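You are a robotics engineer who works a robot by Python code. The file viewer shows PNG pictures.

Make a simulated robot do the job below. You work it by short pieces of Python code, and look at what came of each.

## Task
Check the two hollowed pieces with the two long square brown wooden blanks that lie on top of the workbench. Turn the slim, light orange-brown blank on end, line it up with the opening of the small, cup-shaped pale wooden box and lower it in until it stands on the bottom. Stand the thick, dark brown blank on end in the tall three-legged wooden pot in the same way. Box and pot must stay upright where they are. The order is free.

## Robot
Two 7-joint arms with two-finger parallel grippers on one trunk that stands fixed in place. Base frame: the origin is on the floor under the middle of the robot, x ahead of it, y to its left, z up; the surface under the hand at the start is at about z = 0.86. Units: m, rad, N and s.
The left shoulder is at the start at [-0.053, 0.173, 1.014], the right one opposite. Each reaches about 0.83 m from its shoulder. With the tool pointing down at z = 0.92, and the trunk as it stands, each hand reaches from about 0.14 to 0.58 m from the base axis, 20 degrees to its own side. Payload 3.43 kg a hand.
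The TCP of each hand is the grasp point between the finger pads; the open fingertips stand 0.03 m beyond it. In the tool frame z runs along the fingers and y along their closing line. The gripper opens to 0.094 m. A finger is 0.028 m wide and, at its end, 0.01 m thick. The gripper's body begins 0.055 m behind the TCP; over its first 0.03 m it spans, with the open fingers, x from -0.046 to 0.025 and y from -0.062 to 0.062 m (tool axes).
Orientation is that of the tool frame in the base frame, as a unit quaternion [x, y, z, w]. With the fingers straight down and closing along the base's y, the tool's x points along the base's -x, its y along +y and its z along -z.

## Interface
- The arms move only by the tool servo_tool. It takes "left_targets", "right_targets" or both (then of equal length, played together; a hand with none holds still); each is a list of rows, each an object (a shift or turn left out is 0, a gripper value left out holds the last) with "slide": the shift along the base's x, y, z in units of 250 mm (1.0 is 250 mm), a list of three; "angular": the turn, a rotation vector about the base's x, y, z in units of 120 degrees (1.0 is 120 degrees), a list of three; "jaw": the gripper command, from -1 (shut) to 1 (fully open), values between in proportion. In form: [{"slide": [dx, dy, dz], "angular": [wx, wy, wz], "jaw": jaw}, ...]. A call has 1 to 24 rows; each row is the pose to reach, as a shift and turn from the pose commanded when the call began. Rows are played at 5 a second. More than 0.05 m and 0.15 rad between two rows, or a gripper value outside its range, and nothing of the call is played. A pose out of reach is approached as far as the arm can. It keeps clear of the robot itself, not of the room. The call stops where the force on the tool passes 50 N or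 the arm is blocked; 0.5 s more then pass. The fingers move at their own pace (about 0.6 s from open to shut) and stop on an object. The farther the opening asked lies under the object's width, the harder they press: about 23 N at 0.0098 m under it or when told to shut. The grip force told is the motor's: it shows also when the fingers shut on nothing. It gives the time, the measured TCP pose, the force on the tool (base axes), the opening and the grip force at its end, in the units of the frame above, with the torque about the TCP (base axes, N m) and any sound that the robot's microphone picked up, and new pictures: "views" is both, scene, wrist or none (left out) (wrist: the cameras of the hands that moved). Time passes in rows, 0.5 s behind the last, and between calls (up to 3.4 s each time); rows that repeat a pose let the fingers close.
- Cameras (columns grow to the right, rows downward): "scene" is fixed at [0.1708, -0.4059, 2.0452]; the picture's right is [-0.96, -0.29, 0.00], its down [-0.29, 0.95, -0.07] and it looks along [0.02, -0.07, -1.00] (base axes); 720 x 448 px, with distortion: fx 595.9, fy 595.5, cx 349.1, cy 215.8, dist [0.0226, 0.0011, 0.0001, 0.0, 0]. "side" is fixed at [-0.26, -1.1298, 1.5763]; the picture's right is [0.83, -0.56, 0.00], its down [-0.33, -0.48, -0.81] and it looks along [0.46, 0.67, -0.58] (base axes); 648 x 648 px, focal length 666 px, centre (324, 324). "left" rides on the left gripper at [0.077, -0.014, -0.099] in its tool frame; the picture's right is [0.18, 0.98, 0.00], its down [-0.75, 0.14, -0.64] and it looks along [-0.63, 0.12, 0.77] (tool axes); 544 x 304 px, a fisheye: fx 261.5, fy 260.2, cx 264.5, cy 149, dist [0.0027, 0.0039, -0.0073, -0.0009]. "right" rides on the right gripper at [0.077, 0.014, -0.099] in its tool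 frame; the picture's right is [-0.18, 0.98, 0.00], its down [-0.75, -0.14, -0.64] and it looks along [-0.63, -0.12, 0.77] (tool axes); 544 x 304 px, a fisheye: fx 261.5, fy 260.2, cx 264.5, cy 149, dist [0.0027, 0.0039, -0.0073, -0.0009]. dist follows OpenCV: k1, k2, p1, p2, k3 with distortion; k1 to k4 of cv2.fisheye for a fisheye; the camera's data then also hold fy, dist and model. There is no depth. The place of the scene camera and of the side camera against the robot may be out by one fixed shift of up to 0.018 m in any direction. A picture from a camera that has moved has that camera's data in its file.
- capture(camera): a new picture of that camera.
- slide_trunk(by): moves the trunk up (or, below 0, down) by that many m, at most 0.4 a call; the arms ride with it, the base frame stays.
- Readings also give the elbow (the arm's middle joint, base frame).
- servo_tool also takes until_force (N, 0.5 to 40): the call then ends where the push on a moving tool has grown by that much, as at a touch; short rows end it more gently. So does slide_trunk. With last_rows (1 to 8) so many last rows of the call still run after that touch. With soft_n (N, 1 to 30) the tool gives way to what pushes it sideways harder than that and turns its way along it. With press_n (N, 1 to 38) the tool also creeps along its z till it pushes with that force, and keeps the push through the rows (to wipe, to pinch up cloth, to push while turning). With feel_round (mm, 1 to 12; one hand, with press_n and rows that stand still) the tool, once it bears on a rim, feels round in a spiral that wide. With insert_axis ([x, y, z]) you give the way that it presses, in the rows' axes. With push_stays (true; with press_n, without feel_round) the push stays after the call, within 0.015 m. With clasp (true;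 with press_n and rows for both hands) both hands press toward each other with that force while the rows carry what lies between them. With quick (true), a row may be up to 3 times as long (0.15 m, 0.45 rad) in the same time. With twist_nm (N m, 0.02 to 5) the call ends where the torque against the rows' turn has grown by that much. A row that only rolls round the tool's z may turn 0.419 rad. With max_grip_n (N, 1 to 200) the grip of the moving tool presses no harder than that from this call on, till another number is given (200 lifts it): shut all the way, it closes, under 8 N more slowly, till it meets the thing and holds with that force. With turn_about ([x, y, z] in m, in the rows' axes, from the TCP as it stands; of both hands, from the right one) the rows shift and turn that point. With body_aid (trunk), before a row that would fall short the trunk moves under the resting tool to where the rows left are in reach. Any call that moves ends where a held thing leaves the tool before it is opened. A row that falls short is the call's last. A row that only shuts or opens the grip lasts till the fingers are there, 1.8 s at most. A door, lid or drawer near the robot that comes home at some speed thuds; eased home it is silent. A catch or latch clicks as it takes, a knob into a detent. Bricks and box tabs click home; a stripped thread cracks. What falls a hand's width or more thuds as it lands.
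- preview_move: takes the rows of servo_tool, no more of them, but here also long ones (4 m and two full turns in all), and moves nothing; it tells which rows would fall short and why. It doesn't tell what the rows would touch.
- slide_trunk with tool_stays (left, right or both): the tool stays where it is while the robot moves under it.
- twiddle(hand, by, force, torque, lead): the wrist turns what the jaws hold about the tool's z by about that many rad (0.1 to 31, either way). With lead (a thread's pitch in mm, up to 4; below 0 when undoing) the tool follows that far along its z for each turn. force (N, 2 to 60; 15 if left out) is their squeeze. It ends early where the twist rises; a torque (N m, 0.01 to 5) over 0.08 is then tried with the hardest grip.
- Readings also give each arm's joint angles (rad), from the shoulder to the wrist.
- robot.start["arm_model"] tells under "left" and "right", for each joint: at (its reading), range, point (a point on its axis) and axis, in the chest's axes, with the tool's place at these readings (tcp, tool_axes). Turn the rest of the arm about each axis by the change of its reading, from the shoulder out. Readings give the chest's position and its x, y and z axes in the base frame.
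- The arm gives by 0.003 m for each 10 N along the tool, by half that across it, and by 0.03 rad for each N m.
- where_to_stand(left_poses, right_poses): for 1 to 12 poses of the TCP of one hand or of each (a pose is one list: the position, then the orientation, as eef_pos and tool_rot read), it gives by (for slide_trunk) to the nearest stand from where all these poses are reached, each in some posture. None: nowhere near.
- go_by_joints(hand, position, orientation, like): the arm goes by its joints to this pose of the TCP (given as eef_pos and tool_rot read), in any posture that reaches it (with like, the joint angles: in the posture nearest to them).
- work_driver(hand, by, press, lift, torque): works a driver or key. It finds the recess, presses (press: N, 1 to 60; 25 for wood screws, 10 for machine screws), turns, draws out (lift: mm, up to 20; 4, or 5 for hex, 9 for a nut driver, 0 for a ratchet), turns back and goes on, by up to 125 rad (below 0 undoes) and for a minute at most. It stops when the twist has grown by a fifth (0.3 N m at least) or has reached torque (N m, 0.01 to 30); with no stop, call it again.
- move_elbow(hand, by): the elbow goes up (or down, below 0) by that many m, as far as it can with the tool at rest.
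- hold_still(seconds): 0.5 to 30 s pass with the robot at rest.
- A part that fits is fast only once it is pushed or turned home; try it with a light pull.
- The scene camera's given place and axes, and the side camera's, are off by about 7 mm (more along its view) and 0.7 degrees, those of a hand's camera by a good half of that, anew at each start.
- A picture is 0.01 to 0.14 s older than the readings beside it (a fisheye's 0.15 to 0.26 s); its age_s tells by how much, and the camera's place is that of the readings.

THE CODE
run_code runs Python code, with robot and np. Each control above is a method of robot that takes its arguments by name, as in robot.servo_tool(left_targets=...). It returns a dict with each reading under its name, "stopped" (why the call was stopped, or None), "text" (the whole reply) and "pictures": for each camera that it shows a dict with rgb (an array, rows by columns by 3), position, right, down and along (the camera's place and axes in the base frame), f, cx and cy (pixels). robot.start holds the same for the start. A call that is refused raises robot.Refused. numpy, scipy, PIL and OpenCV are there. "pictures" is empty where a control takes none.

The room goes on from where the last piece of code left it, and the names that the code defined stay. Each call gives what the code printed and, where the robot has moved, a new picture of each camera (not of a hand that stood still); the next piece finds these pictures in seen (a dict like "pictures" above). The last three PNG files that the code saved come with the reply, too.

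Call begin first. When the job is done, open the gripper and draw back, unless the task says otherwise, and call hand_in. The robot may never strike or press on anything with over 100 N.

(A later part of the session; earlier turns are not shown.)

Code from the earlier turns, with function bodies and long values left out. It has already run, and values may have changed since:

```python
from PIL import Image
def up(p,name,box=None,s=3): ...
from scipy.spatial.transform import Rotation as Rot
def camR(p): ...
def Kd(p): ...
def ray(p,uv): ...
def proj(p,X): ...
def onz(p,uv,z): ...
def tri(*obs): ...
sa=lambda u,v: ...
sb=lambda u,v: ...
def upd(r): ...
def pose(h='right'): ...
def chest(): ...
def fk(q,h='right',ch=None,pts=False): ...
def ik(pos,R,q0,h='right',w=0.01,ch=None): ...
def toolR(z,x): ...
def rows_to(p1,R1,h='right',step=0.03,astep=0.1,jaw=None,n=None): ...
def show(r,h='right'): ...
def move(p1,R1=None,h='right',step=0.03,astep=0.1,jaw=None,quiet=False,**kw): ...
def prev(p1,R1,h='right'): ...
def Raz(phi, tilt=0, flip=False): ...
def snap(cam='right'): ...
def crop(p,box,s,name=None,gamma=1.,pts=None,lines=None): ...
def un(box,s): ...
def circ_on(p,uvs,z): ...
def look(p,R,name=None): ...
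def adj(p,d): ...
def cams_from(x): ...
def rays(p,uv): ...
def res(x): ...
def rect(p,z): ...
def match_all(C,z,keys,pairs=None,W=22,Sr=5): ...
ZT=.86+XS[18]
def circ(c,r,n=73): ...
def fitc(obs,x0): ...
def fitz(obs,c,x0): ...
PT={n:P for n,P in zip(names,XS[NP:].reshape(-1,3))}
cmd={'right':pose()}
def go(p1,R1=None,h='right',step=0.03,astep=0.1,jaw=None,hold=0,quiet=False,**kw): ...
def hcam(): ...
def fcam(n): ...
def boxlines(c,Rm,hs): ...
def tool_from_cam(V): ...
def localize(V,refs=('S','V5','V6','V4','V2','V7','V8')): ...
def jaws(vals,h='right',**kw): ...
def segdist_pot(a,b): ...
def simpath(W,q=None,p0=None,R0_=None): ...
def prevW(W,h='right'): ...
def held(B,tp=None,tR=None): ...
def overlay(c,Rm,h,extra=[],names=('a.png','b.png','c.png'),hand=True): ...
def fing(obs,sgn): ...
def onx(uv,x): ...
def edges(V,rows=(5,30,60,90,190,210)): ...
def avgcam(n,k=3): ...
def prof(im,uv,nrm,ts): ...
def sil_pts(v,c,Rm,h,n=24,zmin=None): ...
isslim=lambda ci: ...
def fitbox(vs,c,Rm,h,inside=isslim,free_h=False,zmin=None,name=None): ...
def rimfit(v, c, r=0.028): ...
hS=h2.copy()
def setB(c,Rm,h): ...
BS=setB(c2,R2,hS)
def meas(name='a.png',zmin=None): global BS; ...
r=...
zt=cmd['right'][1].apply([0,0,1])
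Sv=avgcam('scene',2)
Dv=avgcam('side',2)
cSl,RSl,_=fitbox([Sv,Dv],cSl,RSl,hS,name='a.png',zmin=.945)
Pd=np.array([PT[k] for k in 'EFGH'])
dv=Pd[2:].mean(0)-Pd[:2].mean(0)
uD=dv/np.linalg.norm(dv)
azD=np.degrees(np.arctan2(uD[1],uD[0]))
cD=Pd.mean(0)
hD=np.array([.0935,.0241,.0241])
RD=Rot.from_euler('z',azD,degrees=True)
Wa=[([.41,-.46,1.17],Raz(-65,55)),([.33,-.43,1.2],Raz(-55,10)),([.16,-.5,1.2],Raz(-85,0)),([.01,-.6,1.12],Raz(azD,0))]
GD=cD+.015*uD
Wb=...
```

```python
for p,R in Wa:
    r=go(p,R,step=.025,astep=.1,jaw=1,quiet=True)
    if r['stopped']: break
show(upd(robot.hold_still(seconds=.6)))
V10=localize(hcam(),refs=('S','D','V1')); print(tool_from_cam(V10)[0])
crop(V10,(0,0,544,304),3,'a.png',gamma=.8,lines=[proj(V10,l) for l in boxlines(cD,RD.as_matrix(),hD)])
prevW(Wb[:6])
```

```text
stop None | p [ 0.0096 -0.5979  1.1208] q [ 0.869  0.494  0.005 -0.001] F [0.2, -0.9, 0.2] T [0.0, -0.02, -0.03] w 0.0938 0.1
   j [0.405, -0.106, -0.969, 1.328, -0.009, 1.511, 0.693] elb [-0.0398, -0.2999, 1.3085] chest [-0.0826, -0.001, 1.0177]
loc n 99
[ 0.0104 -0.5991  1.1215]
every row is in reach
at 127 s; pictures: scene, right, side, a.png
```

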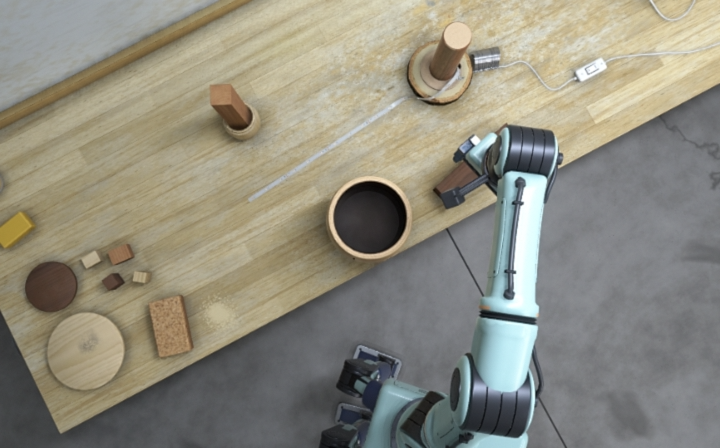

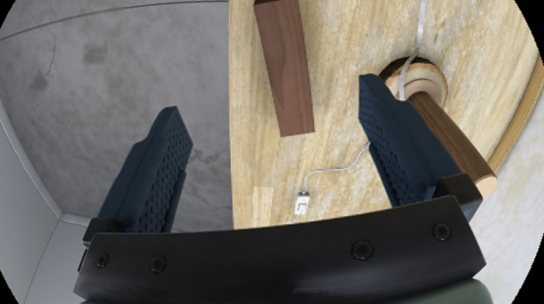

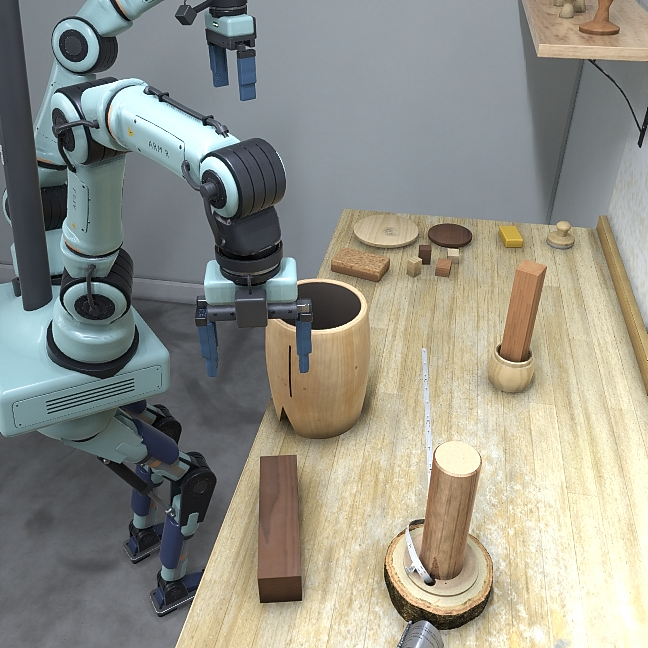

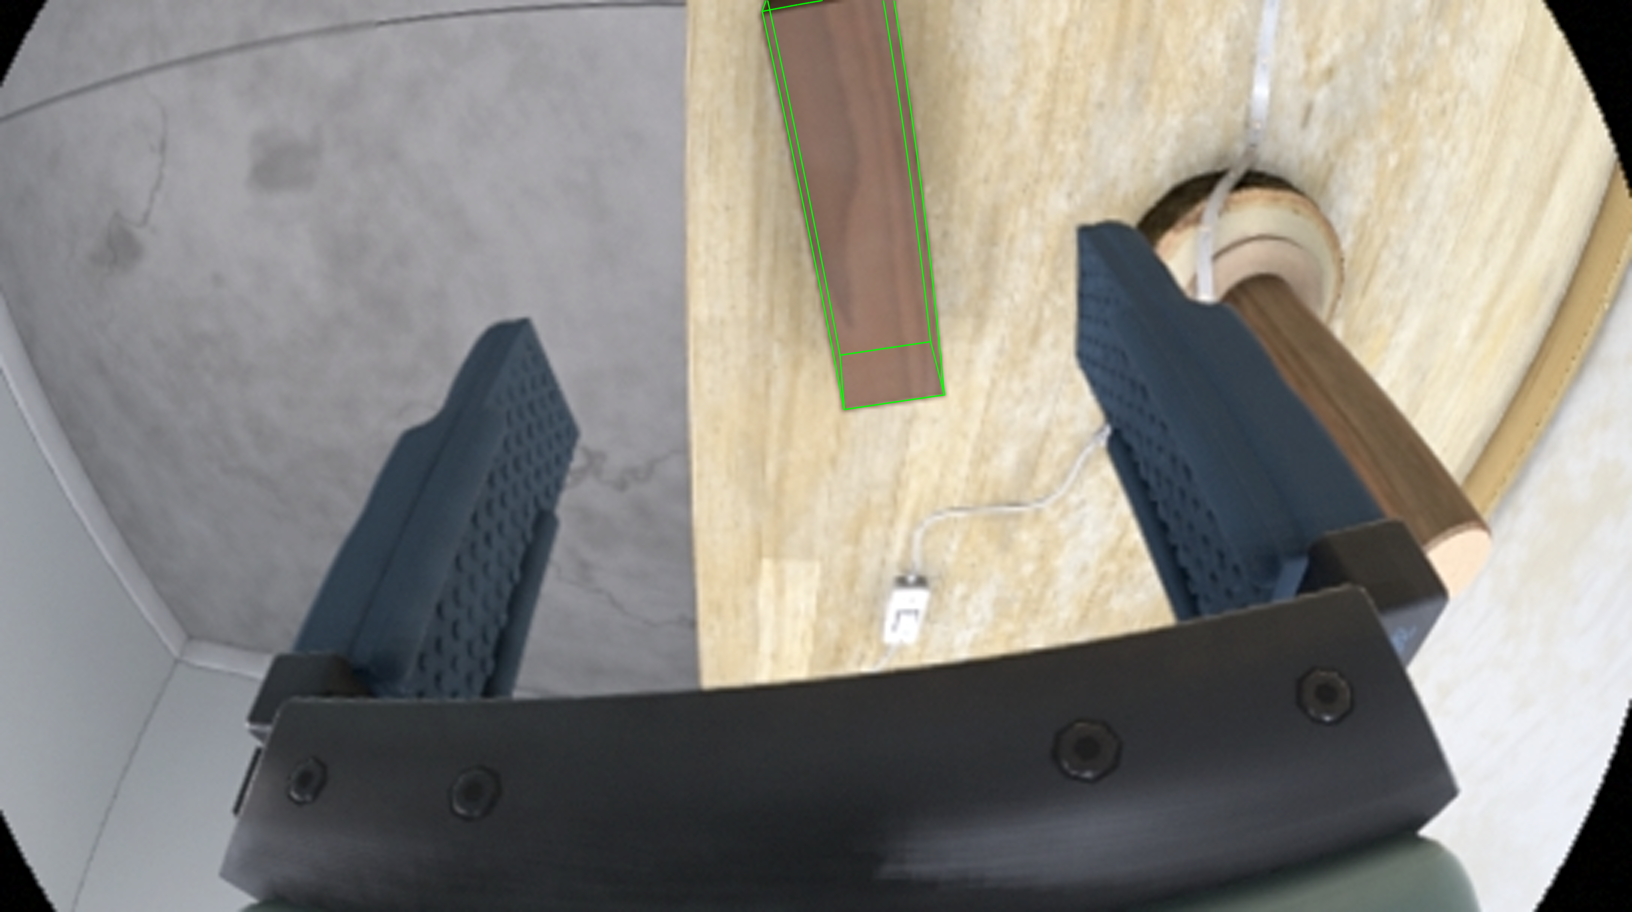

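```python
go([-.014,-.668,1.0],Raz(azD,0),step=.02,quiet=True)
for p,R in Wb[2:6]:
    r=go(p,R,step=.01,astep=.06)
    print('   t',r['time'])
    if r['stopped']: break
```

```text
stop None | p [-0.0167 -0.664   0.9892] q [ 0.697  0.697 -0.119  0.122] F [0.1, 0.0, -0.2] T [0.01, -0.02, 0.0] w 0.0938 0.0
   j [0.454, 0.014, -1.089, 1.735, 0.192, 0.709, -0.07] elb [-0.0108, -0.3194, 1.2987] chest [-0.0826, -0.001, 1.0177]
   err [-0.0007  0.001  -0.0008  0.0067 -0.0042  0.0007]
   t 131.5
stop None | p [-0.0157 -0.6533  1.0207] q [ 0.486  0.758 -0.234  0.367] F [0.5, 0.2, 0.0] T [-0.01, 0.02, 0.01] w 0.0938 0.2
   j [0.239, -0.543, -1.108, 2.136, -0.119, 0.031, -0.414] elb [-0.1725, -0.2656, 1.2981] chest [-0.0825, -0.001, 1.0177]
   err [ 0.0003  0.0017  0.0007  0.0072  0.0012 -0.0048]
   t 134.4
stop None | p [-0.0165 -0.6442  1.0095] q [ 0.344  0.62  -0.342  0.616] F [0.8, 0.6, 0.3] T [-0.01, 0.0, 0.04] w 0.0938 0.0
   j [-0.143, -1.15, -1.433, 2.353, -0.667, -0.639, -0.614] elb [-0.3215, -0.2925, 1.1553] chest [-0.0826, -0.0009, 1.0174]
   err [-0.0005  0.0008 -0.0005  0.0052  0.0036 -0.0011]
   t 137.4
stop None | p [-0.0166 -0.6414  0.9731] q [ 0.344  0.621 -0.342  0.616] F [0.1, 0.3, -0.9] T [0.02, -0.03, 0.03] w 0.0938 0.1
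   j [-0.216, -1.21, -1.543, 2.347, -0.731, -0.695, -0.661] elb [-0.3255, -0.3058, 1.1239] chest [-0.0828, -0.001, 1.0174]
   err [-0.0006  0.0036  0.0011  0.0059  0.0048 -0.0004]
   t 138.7
at 139 s; pictures: scene, right, side
```

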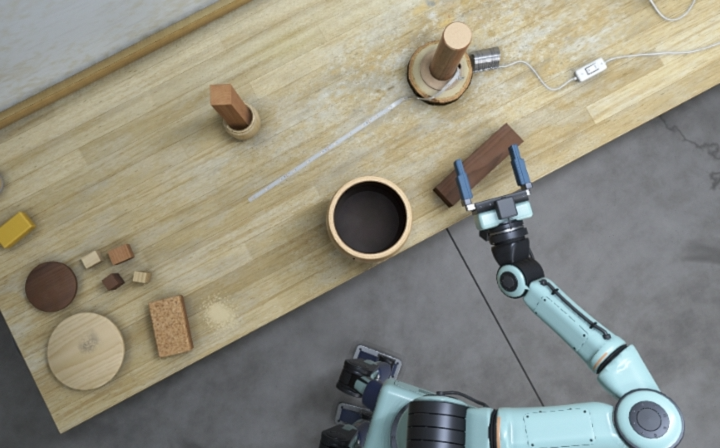

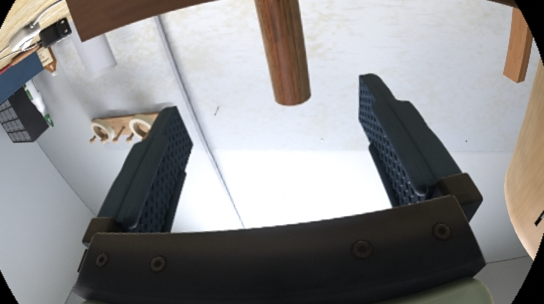

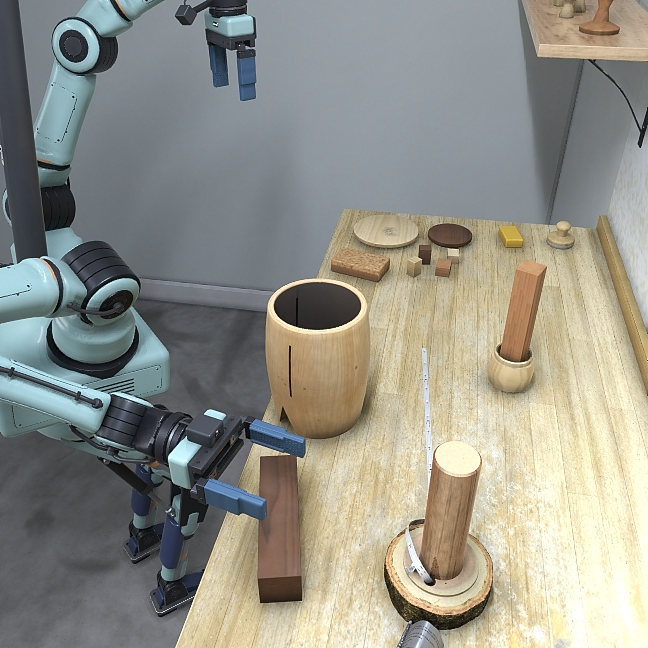

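```python
for p,R in Wb[2:5][::-1]+[([-.015,-.672,.99],Raz(azD,0))]:
    r=go(p,R,step=.015,astep=.08,quiet=True)
    if r['stopped']: break
GD=cD+.018*uD;GD[2]=ZT+.0482+.0065
go(GD+[0,0,.03],Raz(azD,0),step=.012,hold=2)
V=localize(hcam(),refs=('S','D','V1')); tpc,tRc=tool_from_cam(V); print('loc',tpc,(tRc*Raz(azD,0).inv()).as_rotvec(),'GD',GD)
crop(V,(0,0,544,304),3,'a.png',gamma=.8,lines=[proj(V,l) for l in boxlines(cD,RD.as_matrix(),hD)])
```

```text
stop None | p [-0.0147 -0.6719  0.949 ] q [ 0.869  0.494  0.004 -0.002] F [0.0, 0.2, -1.3] T [0.0, -0.01, 0.01] w 0.0938 0.1
   j [0.787, 0.431, -1.077, 1.398, 0.613, 1.243, 0.202] elb [0.0606, -0.392, 1.2253] chest [-0.0828, -0.001, 1.0174]
   err [ 0.0012  0.0017  0.0015  0.0074 -0.005  -0.0008]
loc n 0
loc [-0.015  -0.6713  0.951 ] [ 0.0066 -0.002  -0.0018] GD [-0.0159 -0.6736  0.9175]
at 148 s; pictures: scene, right, side, a.png
```

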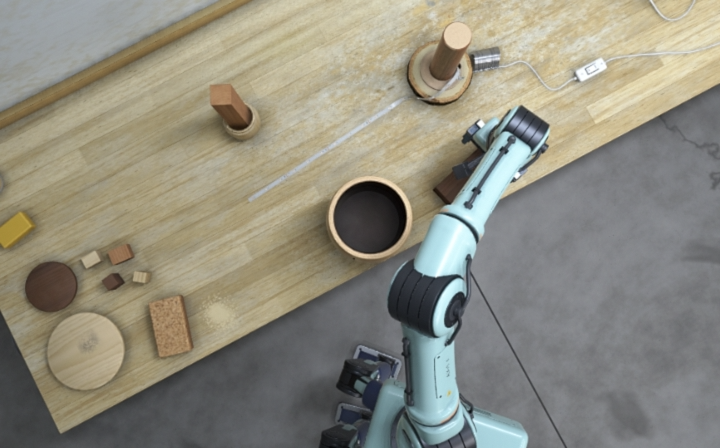

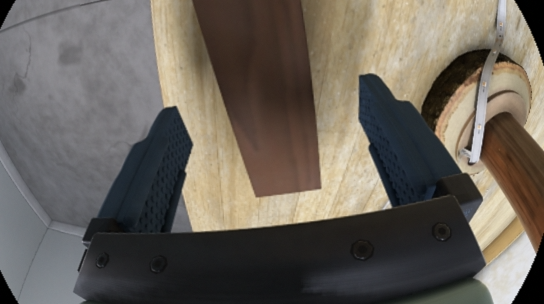

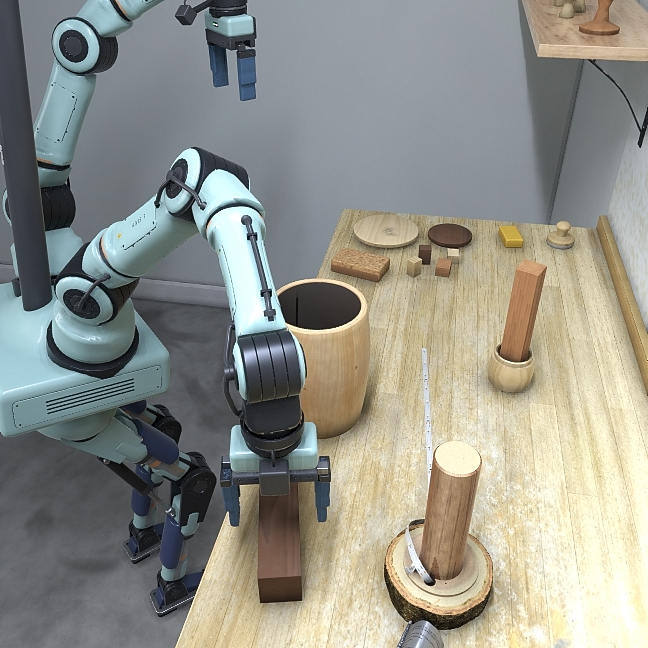

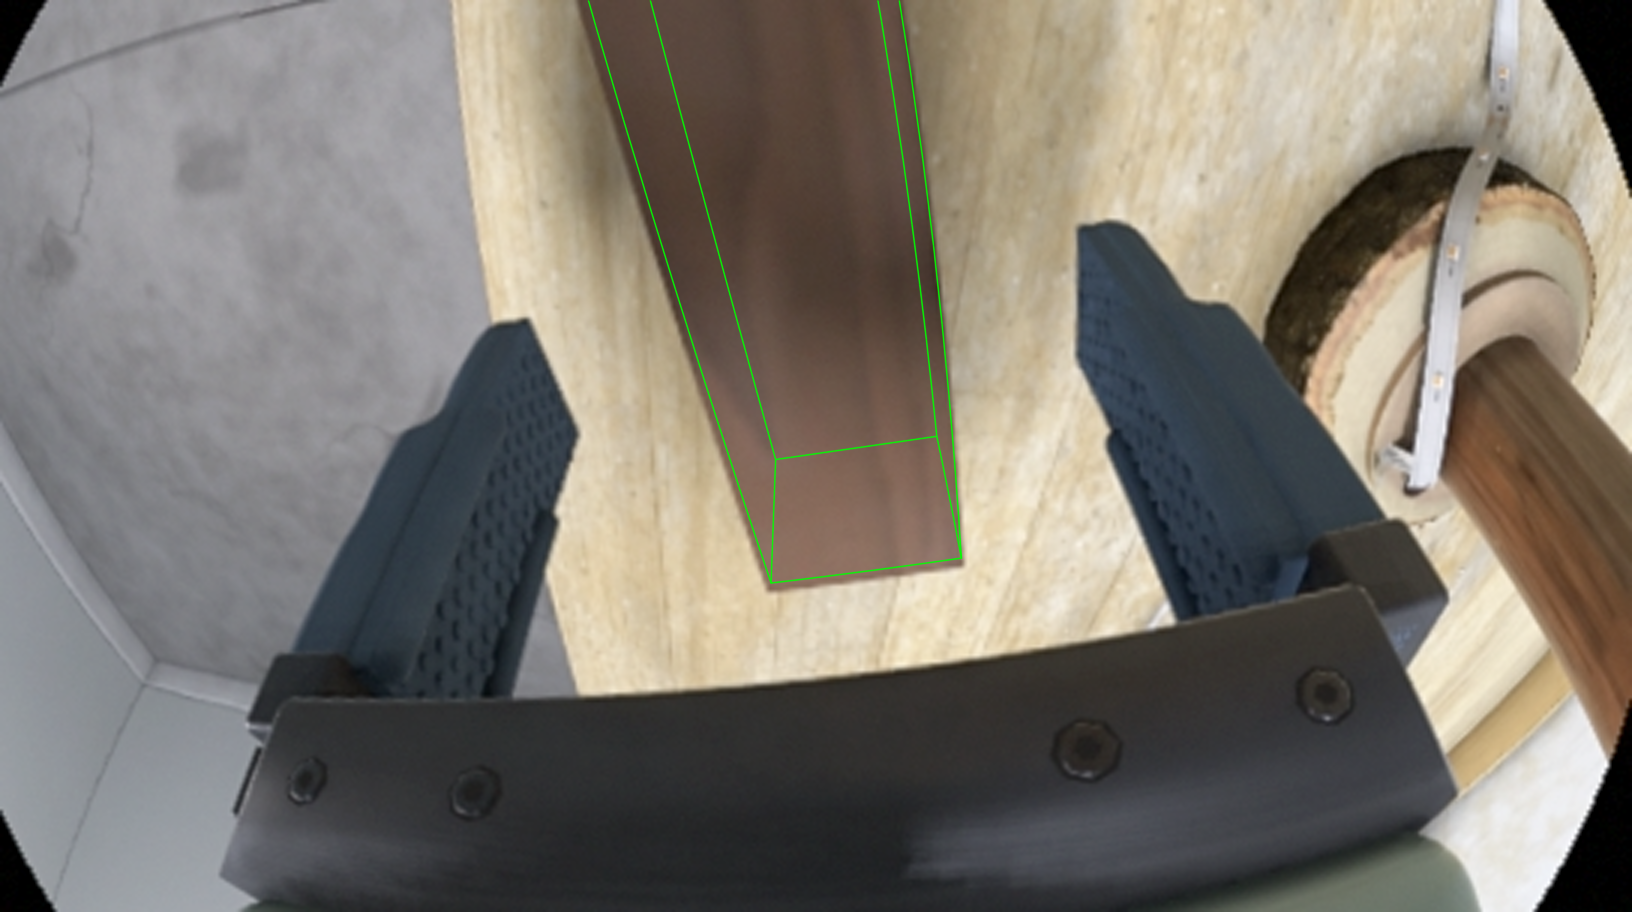

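```python
corrR=Rot.from_rotvec([-0.006,0.004,0.001])
go(GD+[-.0008,-.0012,.0003],corrR*Raz(azD,0),step=.005,until_force=5)
jaws([.7,.5,.35,.25,.15,.05,-.1,-1,-1,-1])
Vg=hcam(); gp,gR=pose()
go(cmd['right'][0]+[0,0,.015],step=.004)
Va=hcam()
show(upd(robot.hold_still(seconds=5)))
Vb=hcam()
Image.fromarray(np.hstack([crop(v,(150,0,370,240),3,gamma=.7) for v in (Vg,Va,Vb)])).save('a.png')
def edgesD(V,rows=(5,25,50,200,215)):
    a=V['rgb'].astype(float).mean(2); out=[]
    for y in rows:
        s=a[y-1:y+2].mean(0); g=np.abs(np.gradient(s)); o=[]
        for lo,hi in ((150,250),(290,345)):
            k=lo+g[lo:hi].argmax(); w=g[k-2:k+3]**2; o.append(round(float((np.arange(k-2,k+3)*w).sum()/w.sum()),1))
        out.append(tuple(o))
    return out
for v in (Vg,Va,Vb): print(edgesD(v))
```

```text
stop None | p [-0.0176 -0.6724  0.9177] q [ 0.869  0.494  0.004 -0.002] F [0.0, 0.5, -0.5] T [0.0, 0.0, -0.02] w 0.0938 0.1
   j [0.817, 0.475, -1.04, 1.435, 0.654, 1.178, 0.171] elb [0.0646, -0.4003, 1.2122] chest [-0.0827, -0.001, 1.0174]
   err [-0.0009  0.0024 -0.0001  0.0134 -0.009  -0.0018]
stop None | p [-0.0173 -0.6724  0.9173] q [0.869 0.495 0.    0.001] F [0.6, 1.8, 0.1] T [-0.19, 0.1, -0.02] w 0.0496 22.3
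   j [0.813, 0.473, -1.04, 1.44, 0.653, 1.169, 0.171] elb [0.0654, -0.3989, 1.2138] chest [-0.0827, -0.001, 1.0174]
stop None | p [-0.0165 -0.6727  0.9339] q [0.869 0.495 0.    0.001] F [-1.2, 0.2, -2.4] T [-0.05, 0.01, 0.0] w 0.0496 22.4
   j [0.801, 0.449, -1.054, 1.422, 0.628, 1.201, 0.188] elb [0.0643, -0.3977, 1.2213] chest [-0.0827, -0.0012, 1.0174]
   err [ 0.0002  0.0021  0.0011  0.0043 -0.005  -0.    ]
stop None | p [-0.0164 -0.6726  0.9338] q [0.869 0.495 0.    0.001] F [1.6, 0.6, -3.4] T [-0.03, 0.03, -0.03] w 0.0496 22.2
   j [0.801, 0.447, -1.054, 1.422, 0.628, 1.199, 0.188] elb [0.06, -0.3945, 1.2195] chest [-0.0827, -0.0012, 1.0174]
[(167.9, 311.3), (174.4, 313.8), (182.9, 316.8), (222.7, 332.8), (220.7, 335.9)]
[(167.9, 311.2), (174.4, 313.7), (182.9, 316.7), (222.9, 332.8), (220.8, 335.8)]
[(167.9, 311.2), (174.5, 313.8), (182.9, 316.7), (222.9, 332.8), (220.7, 335.8)]
at 159 s; pictures: scene, right, side, a.png
```

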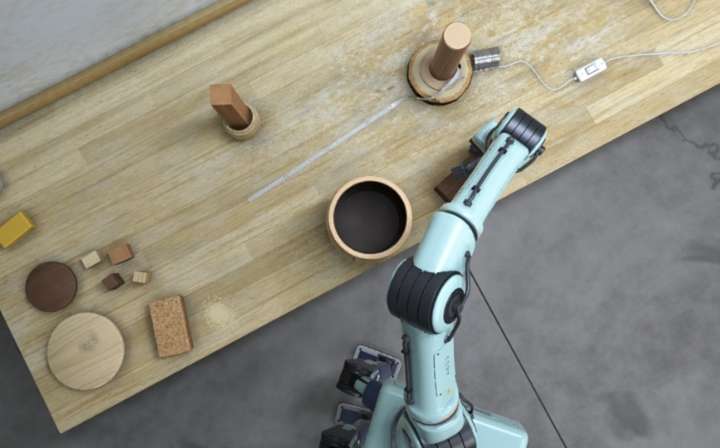

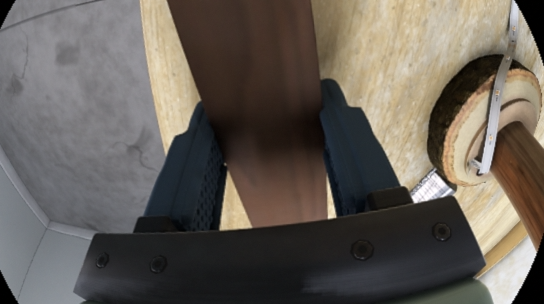

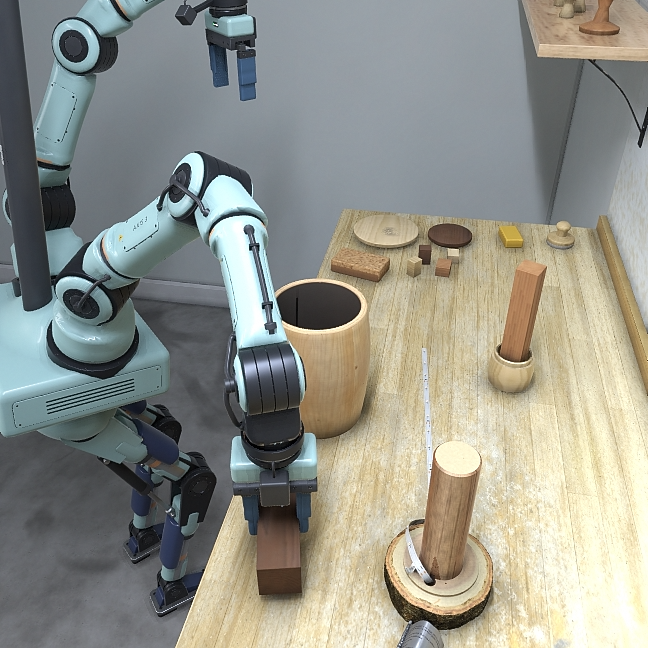

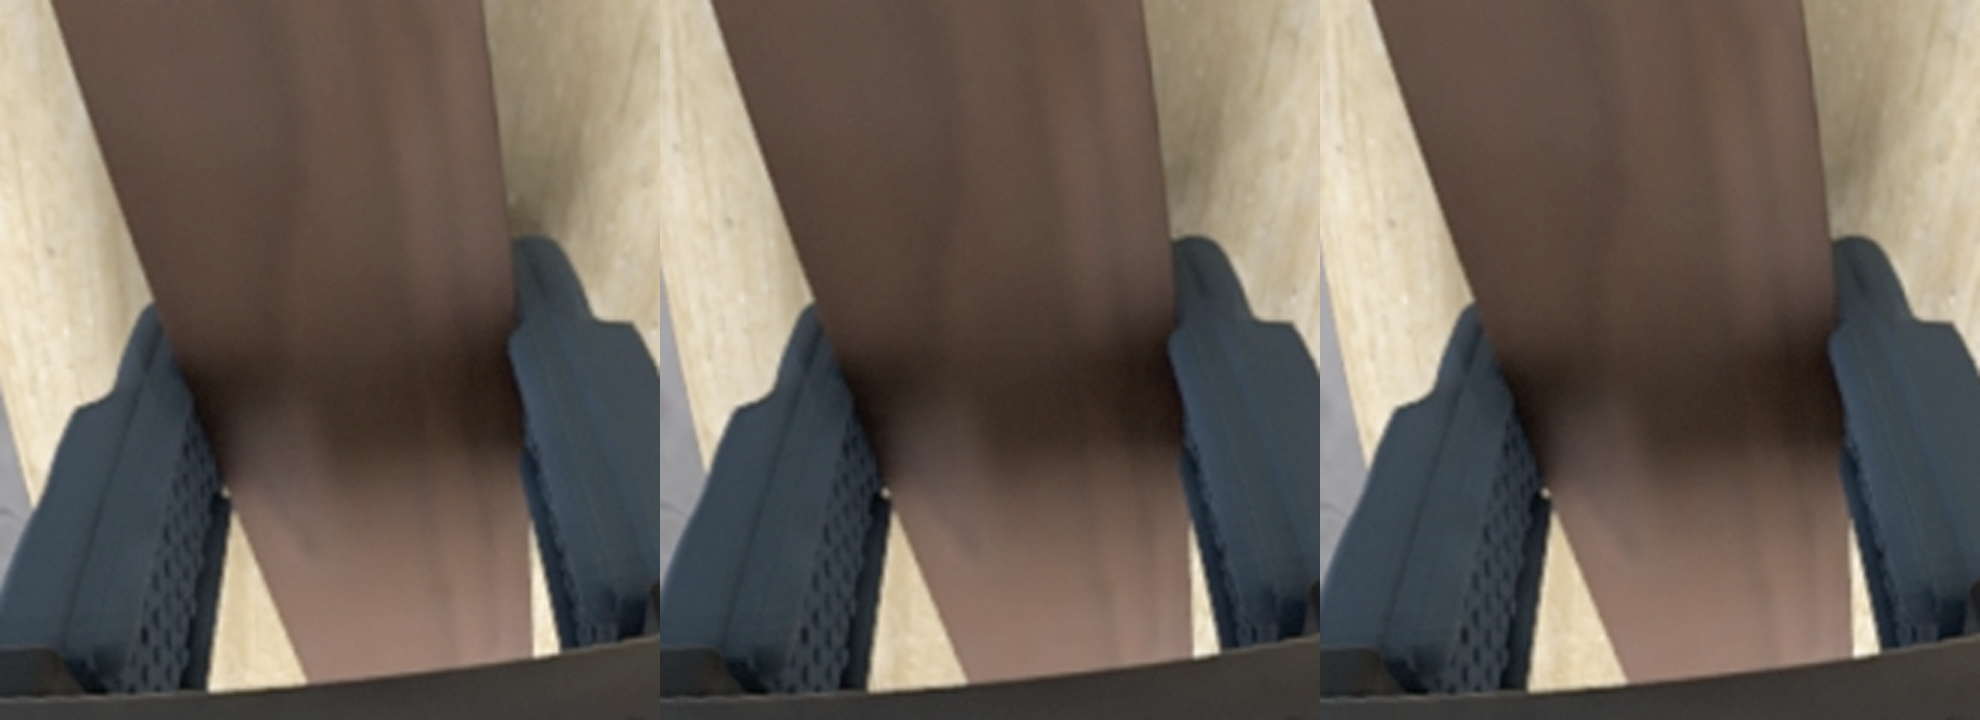

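```python
hD=np.array([.0935,.0246,.0246]); cD[2]=ZT+.0246
BD={'c':gR.inv().apply(cD-gp),'R':gR.inv()*RD,'h':hD}; BD['c'][1]=0; print(BD['c'],BD['R'].as_rotvec())
Wc=[([-.016,-.67,.98],Raz(-92,19)),([-.016,-.658,1.008],Raz(-65,52)),([-.016,-.648,1.008],Raz(-58,90))]
for p,R in Wc:
    r=go(p,R,step=.008,astep=.045)
    if r['stopped']: break
    print(edgesD(hcam()))
show(upd(robot.hold_still(seconds=1)))
isdark=lambda ci:ci[0]/(ci[1]+1)>1.13 and ci[0]<165
Sv=avgcam('scene',2);Dv=avgcam('side',2)
c,Rm=held(BD); c2,R2,h2=fitbox([Sv,Dv],c,Rm,hD,inside=isdark,free_h=True,name='a.png'); print(c,c2,Rm[:,0],R2[:,0],'bottom',c2-R2[:,0]*h2[0])
```

```text
[0.0177 0.     0.0299] [ 0.0015 -3.1406 -0.0027]
stop None | p [-0.0163 -0.6684  0.9803] q [ 0.71   0.686 -0.115  0.11 ] F [-0.5, -0.4, -3.2] T [-0.03, 0.01, 0.02] w 0.0496 22.8
   j [0.485, 0.089, -1.105, 1.703, 0.284, 0.738, -0.103] elb [0.0069, -0.3292, 1.2912] chest [-0.0828, -0.0011, 1.0174]
   err [-0.0003  0.0016  0.0003  0.012   0.0012  0.0003]
[(167.9, 311.2), (174.4, 313.7), (183.0, 316.6), (222.9, 332.8), (246.4, 335.8)]
stop None | p [-0.016  -0.6567  1.0083] q [ 0.485  0.759 -0.233  0.367] F [0.5, 0.0, -2.8] T [0.04, 0.03, 0.0] w 0.0496 22.9
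   j [0.182, -0.543, -1.168, 2.142, -0.031, 0.0, -0.517] elb [-0.1733, -0.2738, 1.2969] chest [-0.0829, -0.0012, 1.0174]
   err [ 0.      0.0013  0.0003  0.0085  0.0014 -0.0016]
[(167.9, 310.5), (174.3, 313.7), (183.0, 330.3), (222.9, 332.8), (220.7, 335.9)]
stop None | p [-0.0144 -0.6467  1.0082] q [ 0.346  0.622 -0.341  0.614] F [-0.2, 0.9, -3.5] T [0.09, 0.04, -0.01] w 0.0496 22.2
   j [-0.168, -1.197, -1.415, 2.342, -0.611, -0.607, -0.7] elb [-0.3252, -0.2951, 1.1376] chest [-0.0825, -0.0012, 1.0177]
   err [ 0.0016  0.0013  0.0002  0.0117  0.0065 -0.0023]
[(167.9, 311.0), (174.5, 313.5), (182.9, 316.4), (222.8, 332.9), (220.6, 335.9)]
stop None | p [-0.0146 -0.6469  1.0081] q [ 0.345  0.62  -0.343  0.615] F [0.7, 0.6, -2.9] T [0.07, 0.04, -0.05] w 0.0496 22.7
   j [-0.169, -1.203, -1.419, 2.34, -0.618, -0.613, -0.702] elb [-0.3268, -0.298, 1.1353] chest [-0.0826, -0.0012, 1.0177]
fit n [56, 43] res px 0.088 bias [ 0.0022 -0.1239] h [0.0938 0.0244 0.0244]
[ 0.001  -0.6722  0.9901] [ 0.0029 -0.6736  0.9924] [ 0.0045 -0.0073  1.    ] [ 0.0028 -0.0059  1.    ] bottom [ 0.0026 -0.673   0.8985]
at 171 s; pictures: scene, right, side, a.png
```

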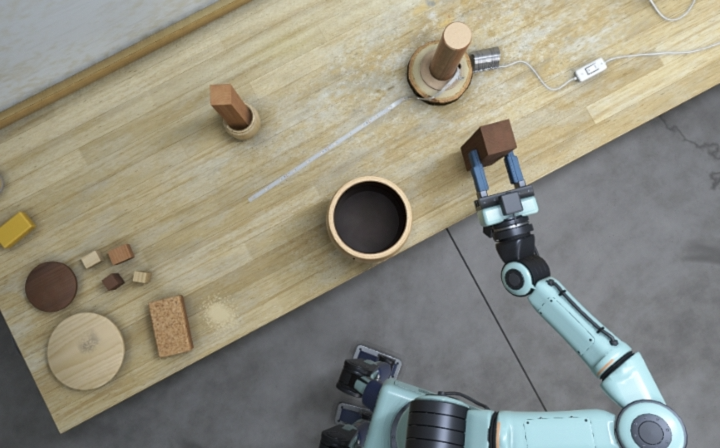

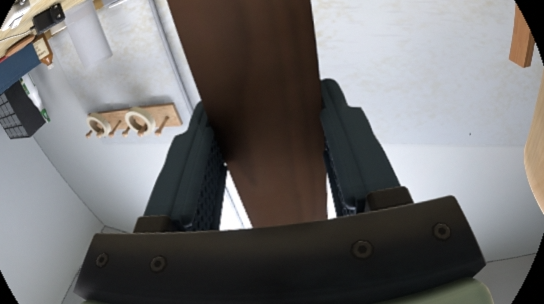

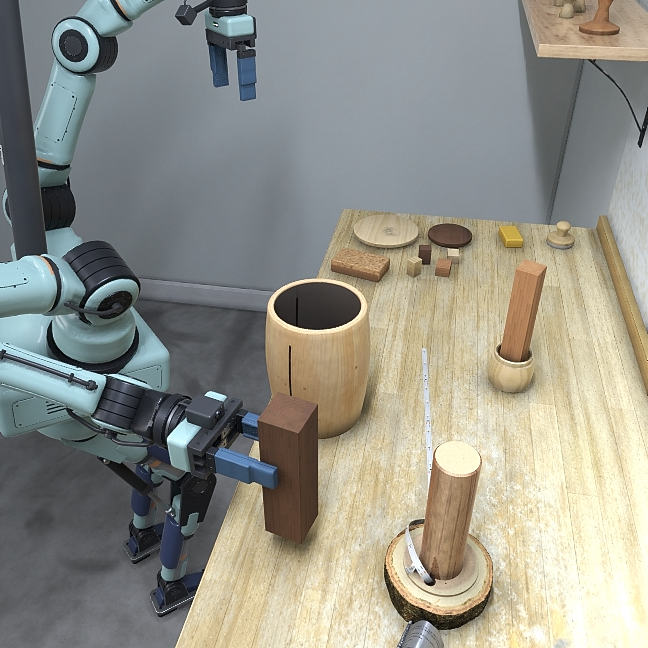

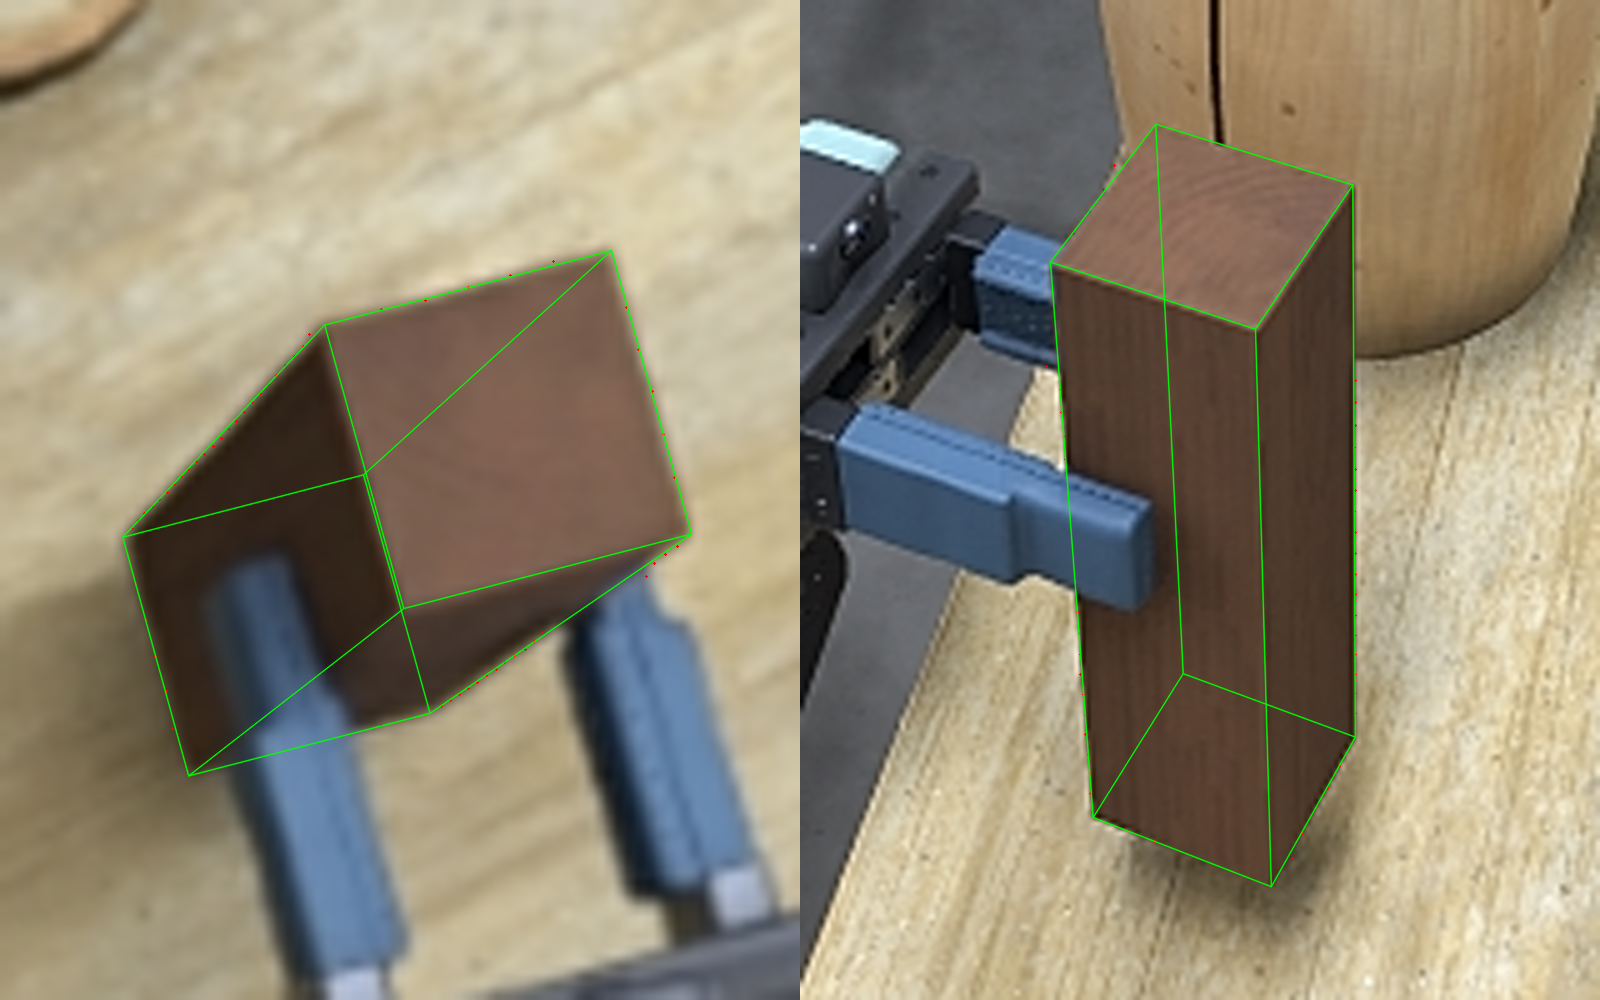

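```python
hD=h2.copy(); BD=setB(c2,R2,hD)
Rfix=Rot.from_rotvec(np.cross(R2[:,0],[0,0,1]))
go(cmd['right'][0]+[0,0,-.026],Rfix*cmd['right'][1],step=.004,until_force=4)
r=go(cmd['right'][0]+[0,0,-.016],step=.001,until_force=4)
show(upd(robot.hold_still(seconds=1.5)))
Sv=avgcam('scene',2);Dv=avgcam('side',2)
c,Rm=held(BD,*cmd['right']); c2,R2,_=fitbox([Sv,Dv],c,Rm,hD,inside=isdark,name='a.png'); print(c2,R2[:,0],'bottom',c2-R2[:,0]*hD[0])
```

```text
stop None | p [-0.0167 -0.6471  0.9821] q [ 0.343  0.619 -0.345  0.617] F [-0.2, 0.8, -3.5] T [0.09, 0.07, -0.01] w 0.0496 22.6
   j [-0.215, -1.216, -1.51, 2.334, -0.707, -0.668, -0.677] elb [-0.3277, -0.3033, 1.1239] chest [-0.0834, -0.0007, 1.0168]
   err [-0.0007  0.0009  0.0001  0.0048  0.0066 -0.0036]
stop stopped in row 15 (right hand): the force on the tool changed by as much as was asked; the commanded pose now lies on the row's line, as far along as the tool got | p [-0.0175 -0.6462  0.9709] q [ 0.342  0.618 -0.343  0.619] F [0.1, 0.2, 0.3] T [0.05, 0.0, -0.03] w 0.0496 23.0
   j [-0.232, -1.192, -1.562, 2.332, -0.756, -0.714, -0.632] elb [-0.324, -0.3128, 1.1267] chest [-0.0834, -0.0005, 1.0169]
   err [0. 0. 0. 0. 0. 0.]
stop None | p [-0.0175 -0.6462  0.9709] q [ 0.343  0.618 -0.344  0.618] F [-0.4, 1.0, 0.4] T [0.07, -0.03, -0.02] w 0.0496 22.5
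   j [-0.232, -1.192, -1.564, 2.332, -0.756, -0.716, -0.632] elb [-0.324, -0.3128, 1.1267] chest [-0.0834, -0.0005, 1.017]
fit n [57, 52] res px 0.104 bias [-0.0534 -0.1912] h [0.0938 0.0244 0.0244]
[ 0.0016 -0.6726  0.9558] [-0.0028 -0.0028  1.    ] bottom [ 0.0018 -0.6724  0.862 ]
at 179 s; pictures: scene, right, side, a.png
```

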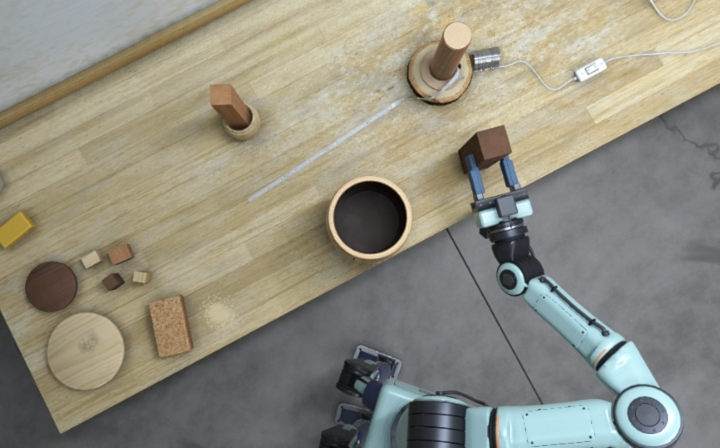

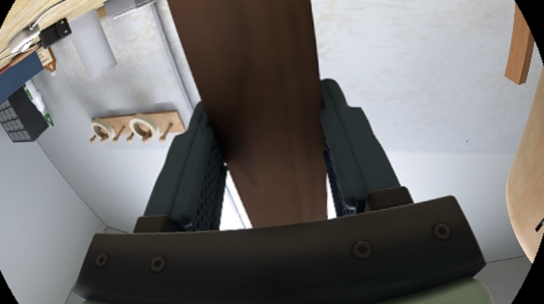

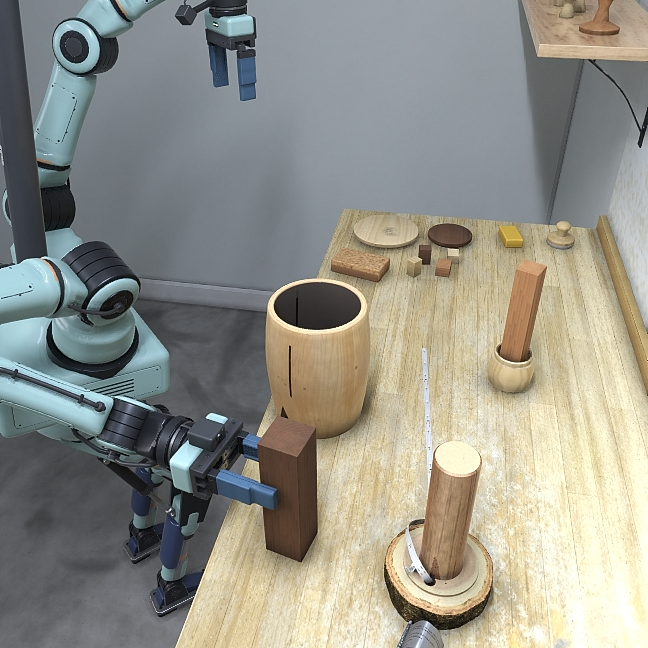

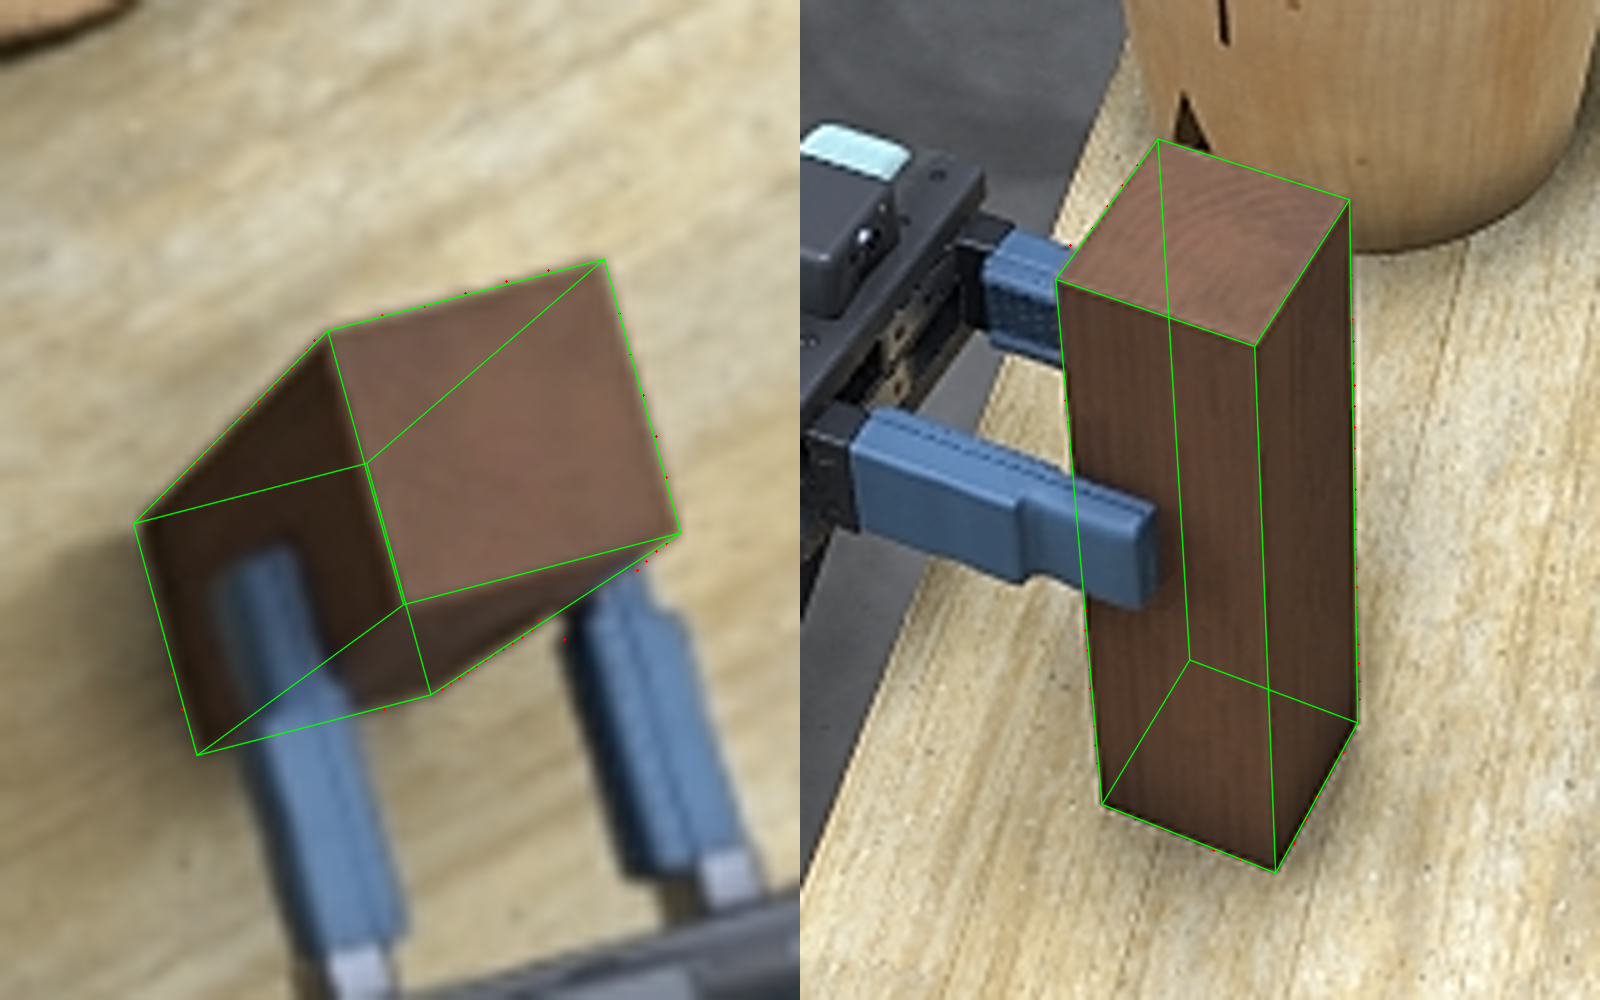

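```python
cD,RDm=c2.copy(),R2.copy()
jaws([-.05,.05,.15,.3,.5,.75,1,1])
zt=cmd['right'][1].apply([0,0,1])
go(cmd['right'][0]-zt*.03+[0,0,.03],step=.008,quiet=True)
azT=np.degrees(np.arctan2(*(-RDm[:2,2])[::-1])); print(azT,RDm)
We=[([-.035,-.618,1.11],Raz(-58,72)),([-.025,-.63,1.13],Raz(-58,30)),([-.012,-.65,1.115],Raz(azT,0))]
for p,R in We:
    r=go(p,R,step=.015,astep=.07)
    if r['stopped']: break
top=cD+RDm[:,0]*hD[0]; print('top',top)
Wf=[(top+[0,0,.006],Raz(azT,0)),(top+[0,0,.035],Raz(azT,0)),([.03,-.6,1.17],Raz(azT,0)),([.045,-.545,1.27],Raz(azT,0)),([.1666,-.487,1.27],Raz(azT,0)),([.1666,-.487,1.12],Raz(azT,0))]
simpath(Wf); prevW(Wf)
```

```text
stop None | p [-0.0174 -0.6462  0.9708] q [ 0.343  0.618 -0.343  0.618] F [0.6, 0.0, -0.3] T [0.02, -0.01, 0.02] w 0.0937 0.1
   j [-0.232, -1.192, -1.562, 2.332, -0.754, -0.714, -0.63] elb [-0.3244, -0.3134, 1.1267] chest [-0.0834, -0.0005, 1.017]
-58.42070344912044 [[-0.0028  0.8519 -0.5237]
 [-0.0028  0.5237  0.8519]
 [ 1.      0.0039  0.0009]]
stop None | p [-0.0346 -0.6179  1.1118] q [ 0.393  0.708 -0.285  0.512] F [-0.6, -0.3, 0.9] T [-0.05, 0.01, 0.0] w 0.0937 0.1
   j [0.316, -0.955, -0.93, 2.243, -0.473, -0.028, -0.314] elb [-0.2728, -0.1955, 1.2529] chest [-0.0834, -0.0006, 1.017]
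   err [ 0.0004  0.0001  0.0018  0.0026  0.003  -0.002 ]
stop None | p [-0.0223 -0.6305  1.1297] q [ 0.468  0.845 -0.125  0.224] F [-0.2, 0.2, -0.1] T [0.02, 0.02, 0.0] w 0.0937 0.0
   j [0.269, -0.559, -0.873, 1.646, -0.319, 0.967, -0.241] elb [-0.1723, -0.2578, 1.3048] chest [-0.0834, -0.0005, 1.017]
   err [ 0.0027 -0.0005 -0.0003  0.0029  0.0037  0.0003]
stop None | p [-0.0096 -0.6507  1.1148] q [ 0.486  0.874  0.    -0.001] F [0.0, -0.2, 0.4] T [0.01, 0.0, -0.02] w 0.0937 0.1
   j [-0.635, -0.332, -1.723, 1.072, -0.34, 1.623, -0.253] elb [-0.0869, -0.3645, 1.2725] chest [-0.0834, -0.0004, 1.017]
   err [ 0.0024 -0.0007 -0.0002  0.001   0.0017  0.0047]
top [ 0.0013 -0.6729  1.0497]
[-0.7907 -0.4192 -1.8077  1.1443 -0.4342  1.4915 -0.1752] e 0.0 0.0 dq 0.03 potcl 0.238 elb [-0.0947 -0.3891  1.2521] wr [ 0.0013 -0.6729  1.2606]
[-0.8188 -0.4105 -1.8096  1.0415 -0.4349  1.5877 -0.1908] e 0.0 0.0 dq 0.01 potcl 0.24 elb [-0.0895 -0.3896  1.2524] wr [ 0.0013 -0.6729  1.2896]
[-0.1939 -0.1935 -1.302   1.1031 -0.2075  1.7062 -0.2113] e 0.0 0.0 dq 0.14 potcl 0.248 elb [-0.0599 -0.324   1.3004] wr [ 0.03  -0.6    1.375]
[ 0.8006 -0.1101 -0.445   0.8621 -0.0277  1.9771 -0.273 ] e 0.0043 0.028 dq 0.46 potcl 0.266 elb [-0.0261 -0.2924  1.3136] wr [ 0.043  -0.538   1.4709]
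[ 1.7258 -0.1284  0.7863  0.8664 -0.0054  1.9771  0.0654] e 0.0041 0.026 dq 0.21 potcl 0.264 elb [ 0.0151 -0.2729  1.3141] wr [ 0.1626 -0.4813  1.4711]
[ 1.7096 -0.2861  0.6422  1.5448  0.121   1.4539 -0.0511] e 0.0 0.0 dq 0.12 potcl 0.262 elb [ 0.0191 -0.226   1.3247] wr [ 0.1666 -0.487   1.325 ]
right hand would fall short: row 16, 17, 18, 19, 20 (row 16: joint 6 at its end (1 is at the shoulder); short by 0.017 m and 0.0 rad; another posture of the arm reaches the last pose; with body_aid the robot looks for a place from which the rows are in reach)
at 190 s; pictures: scene, right, side
```

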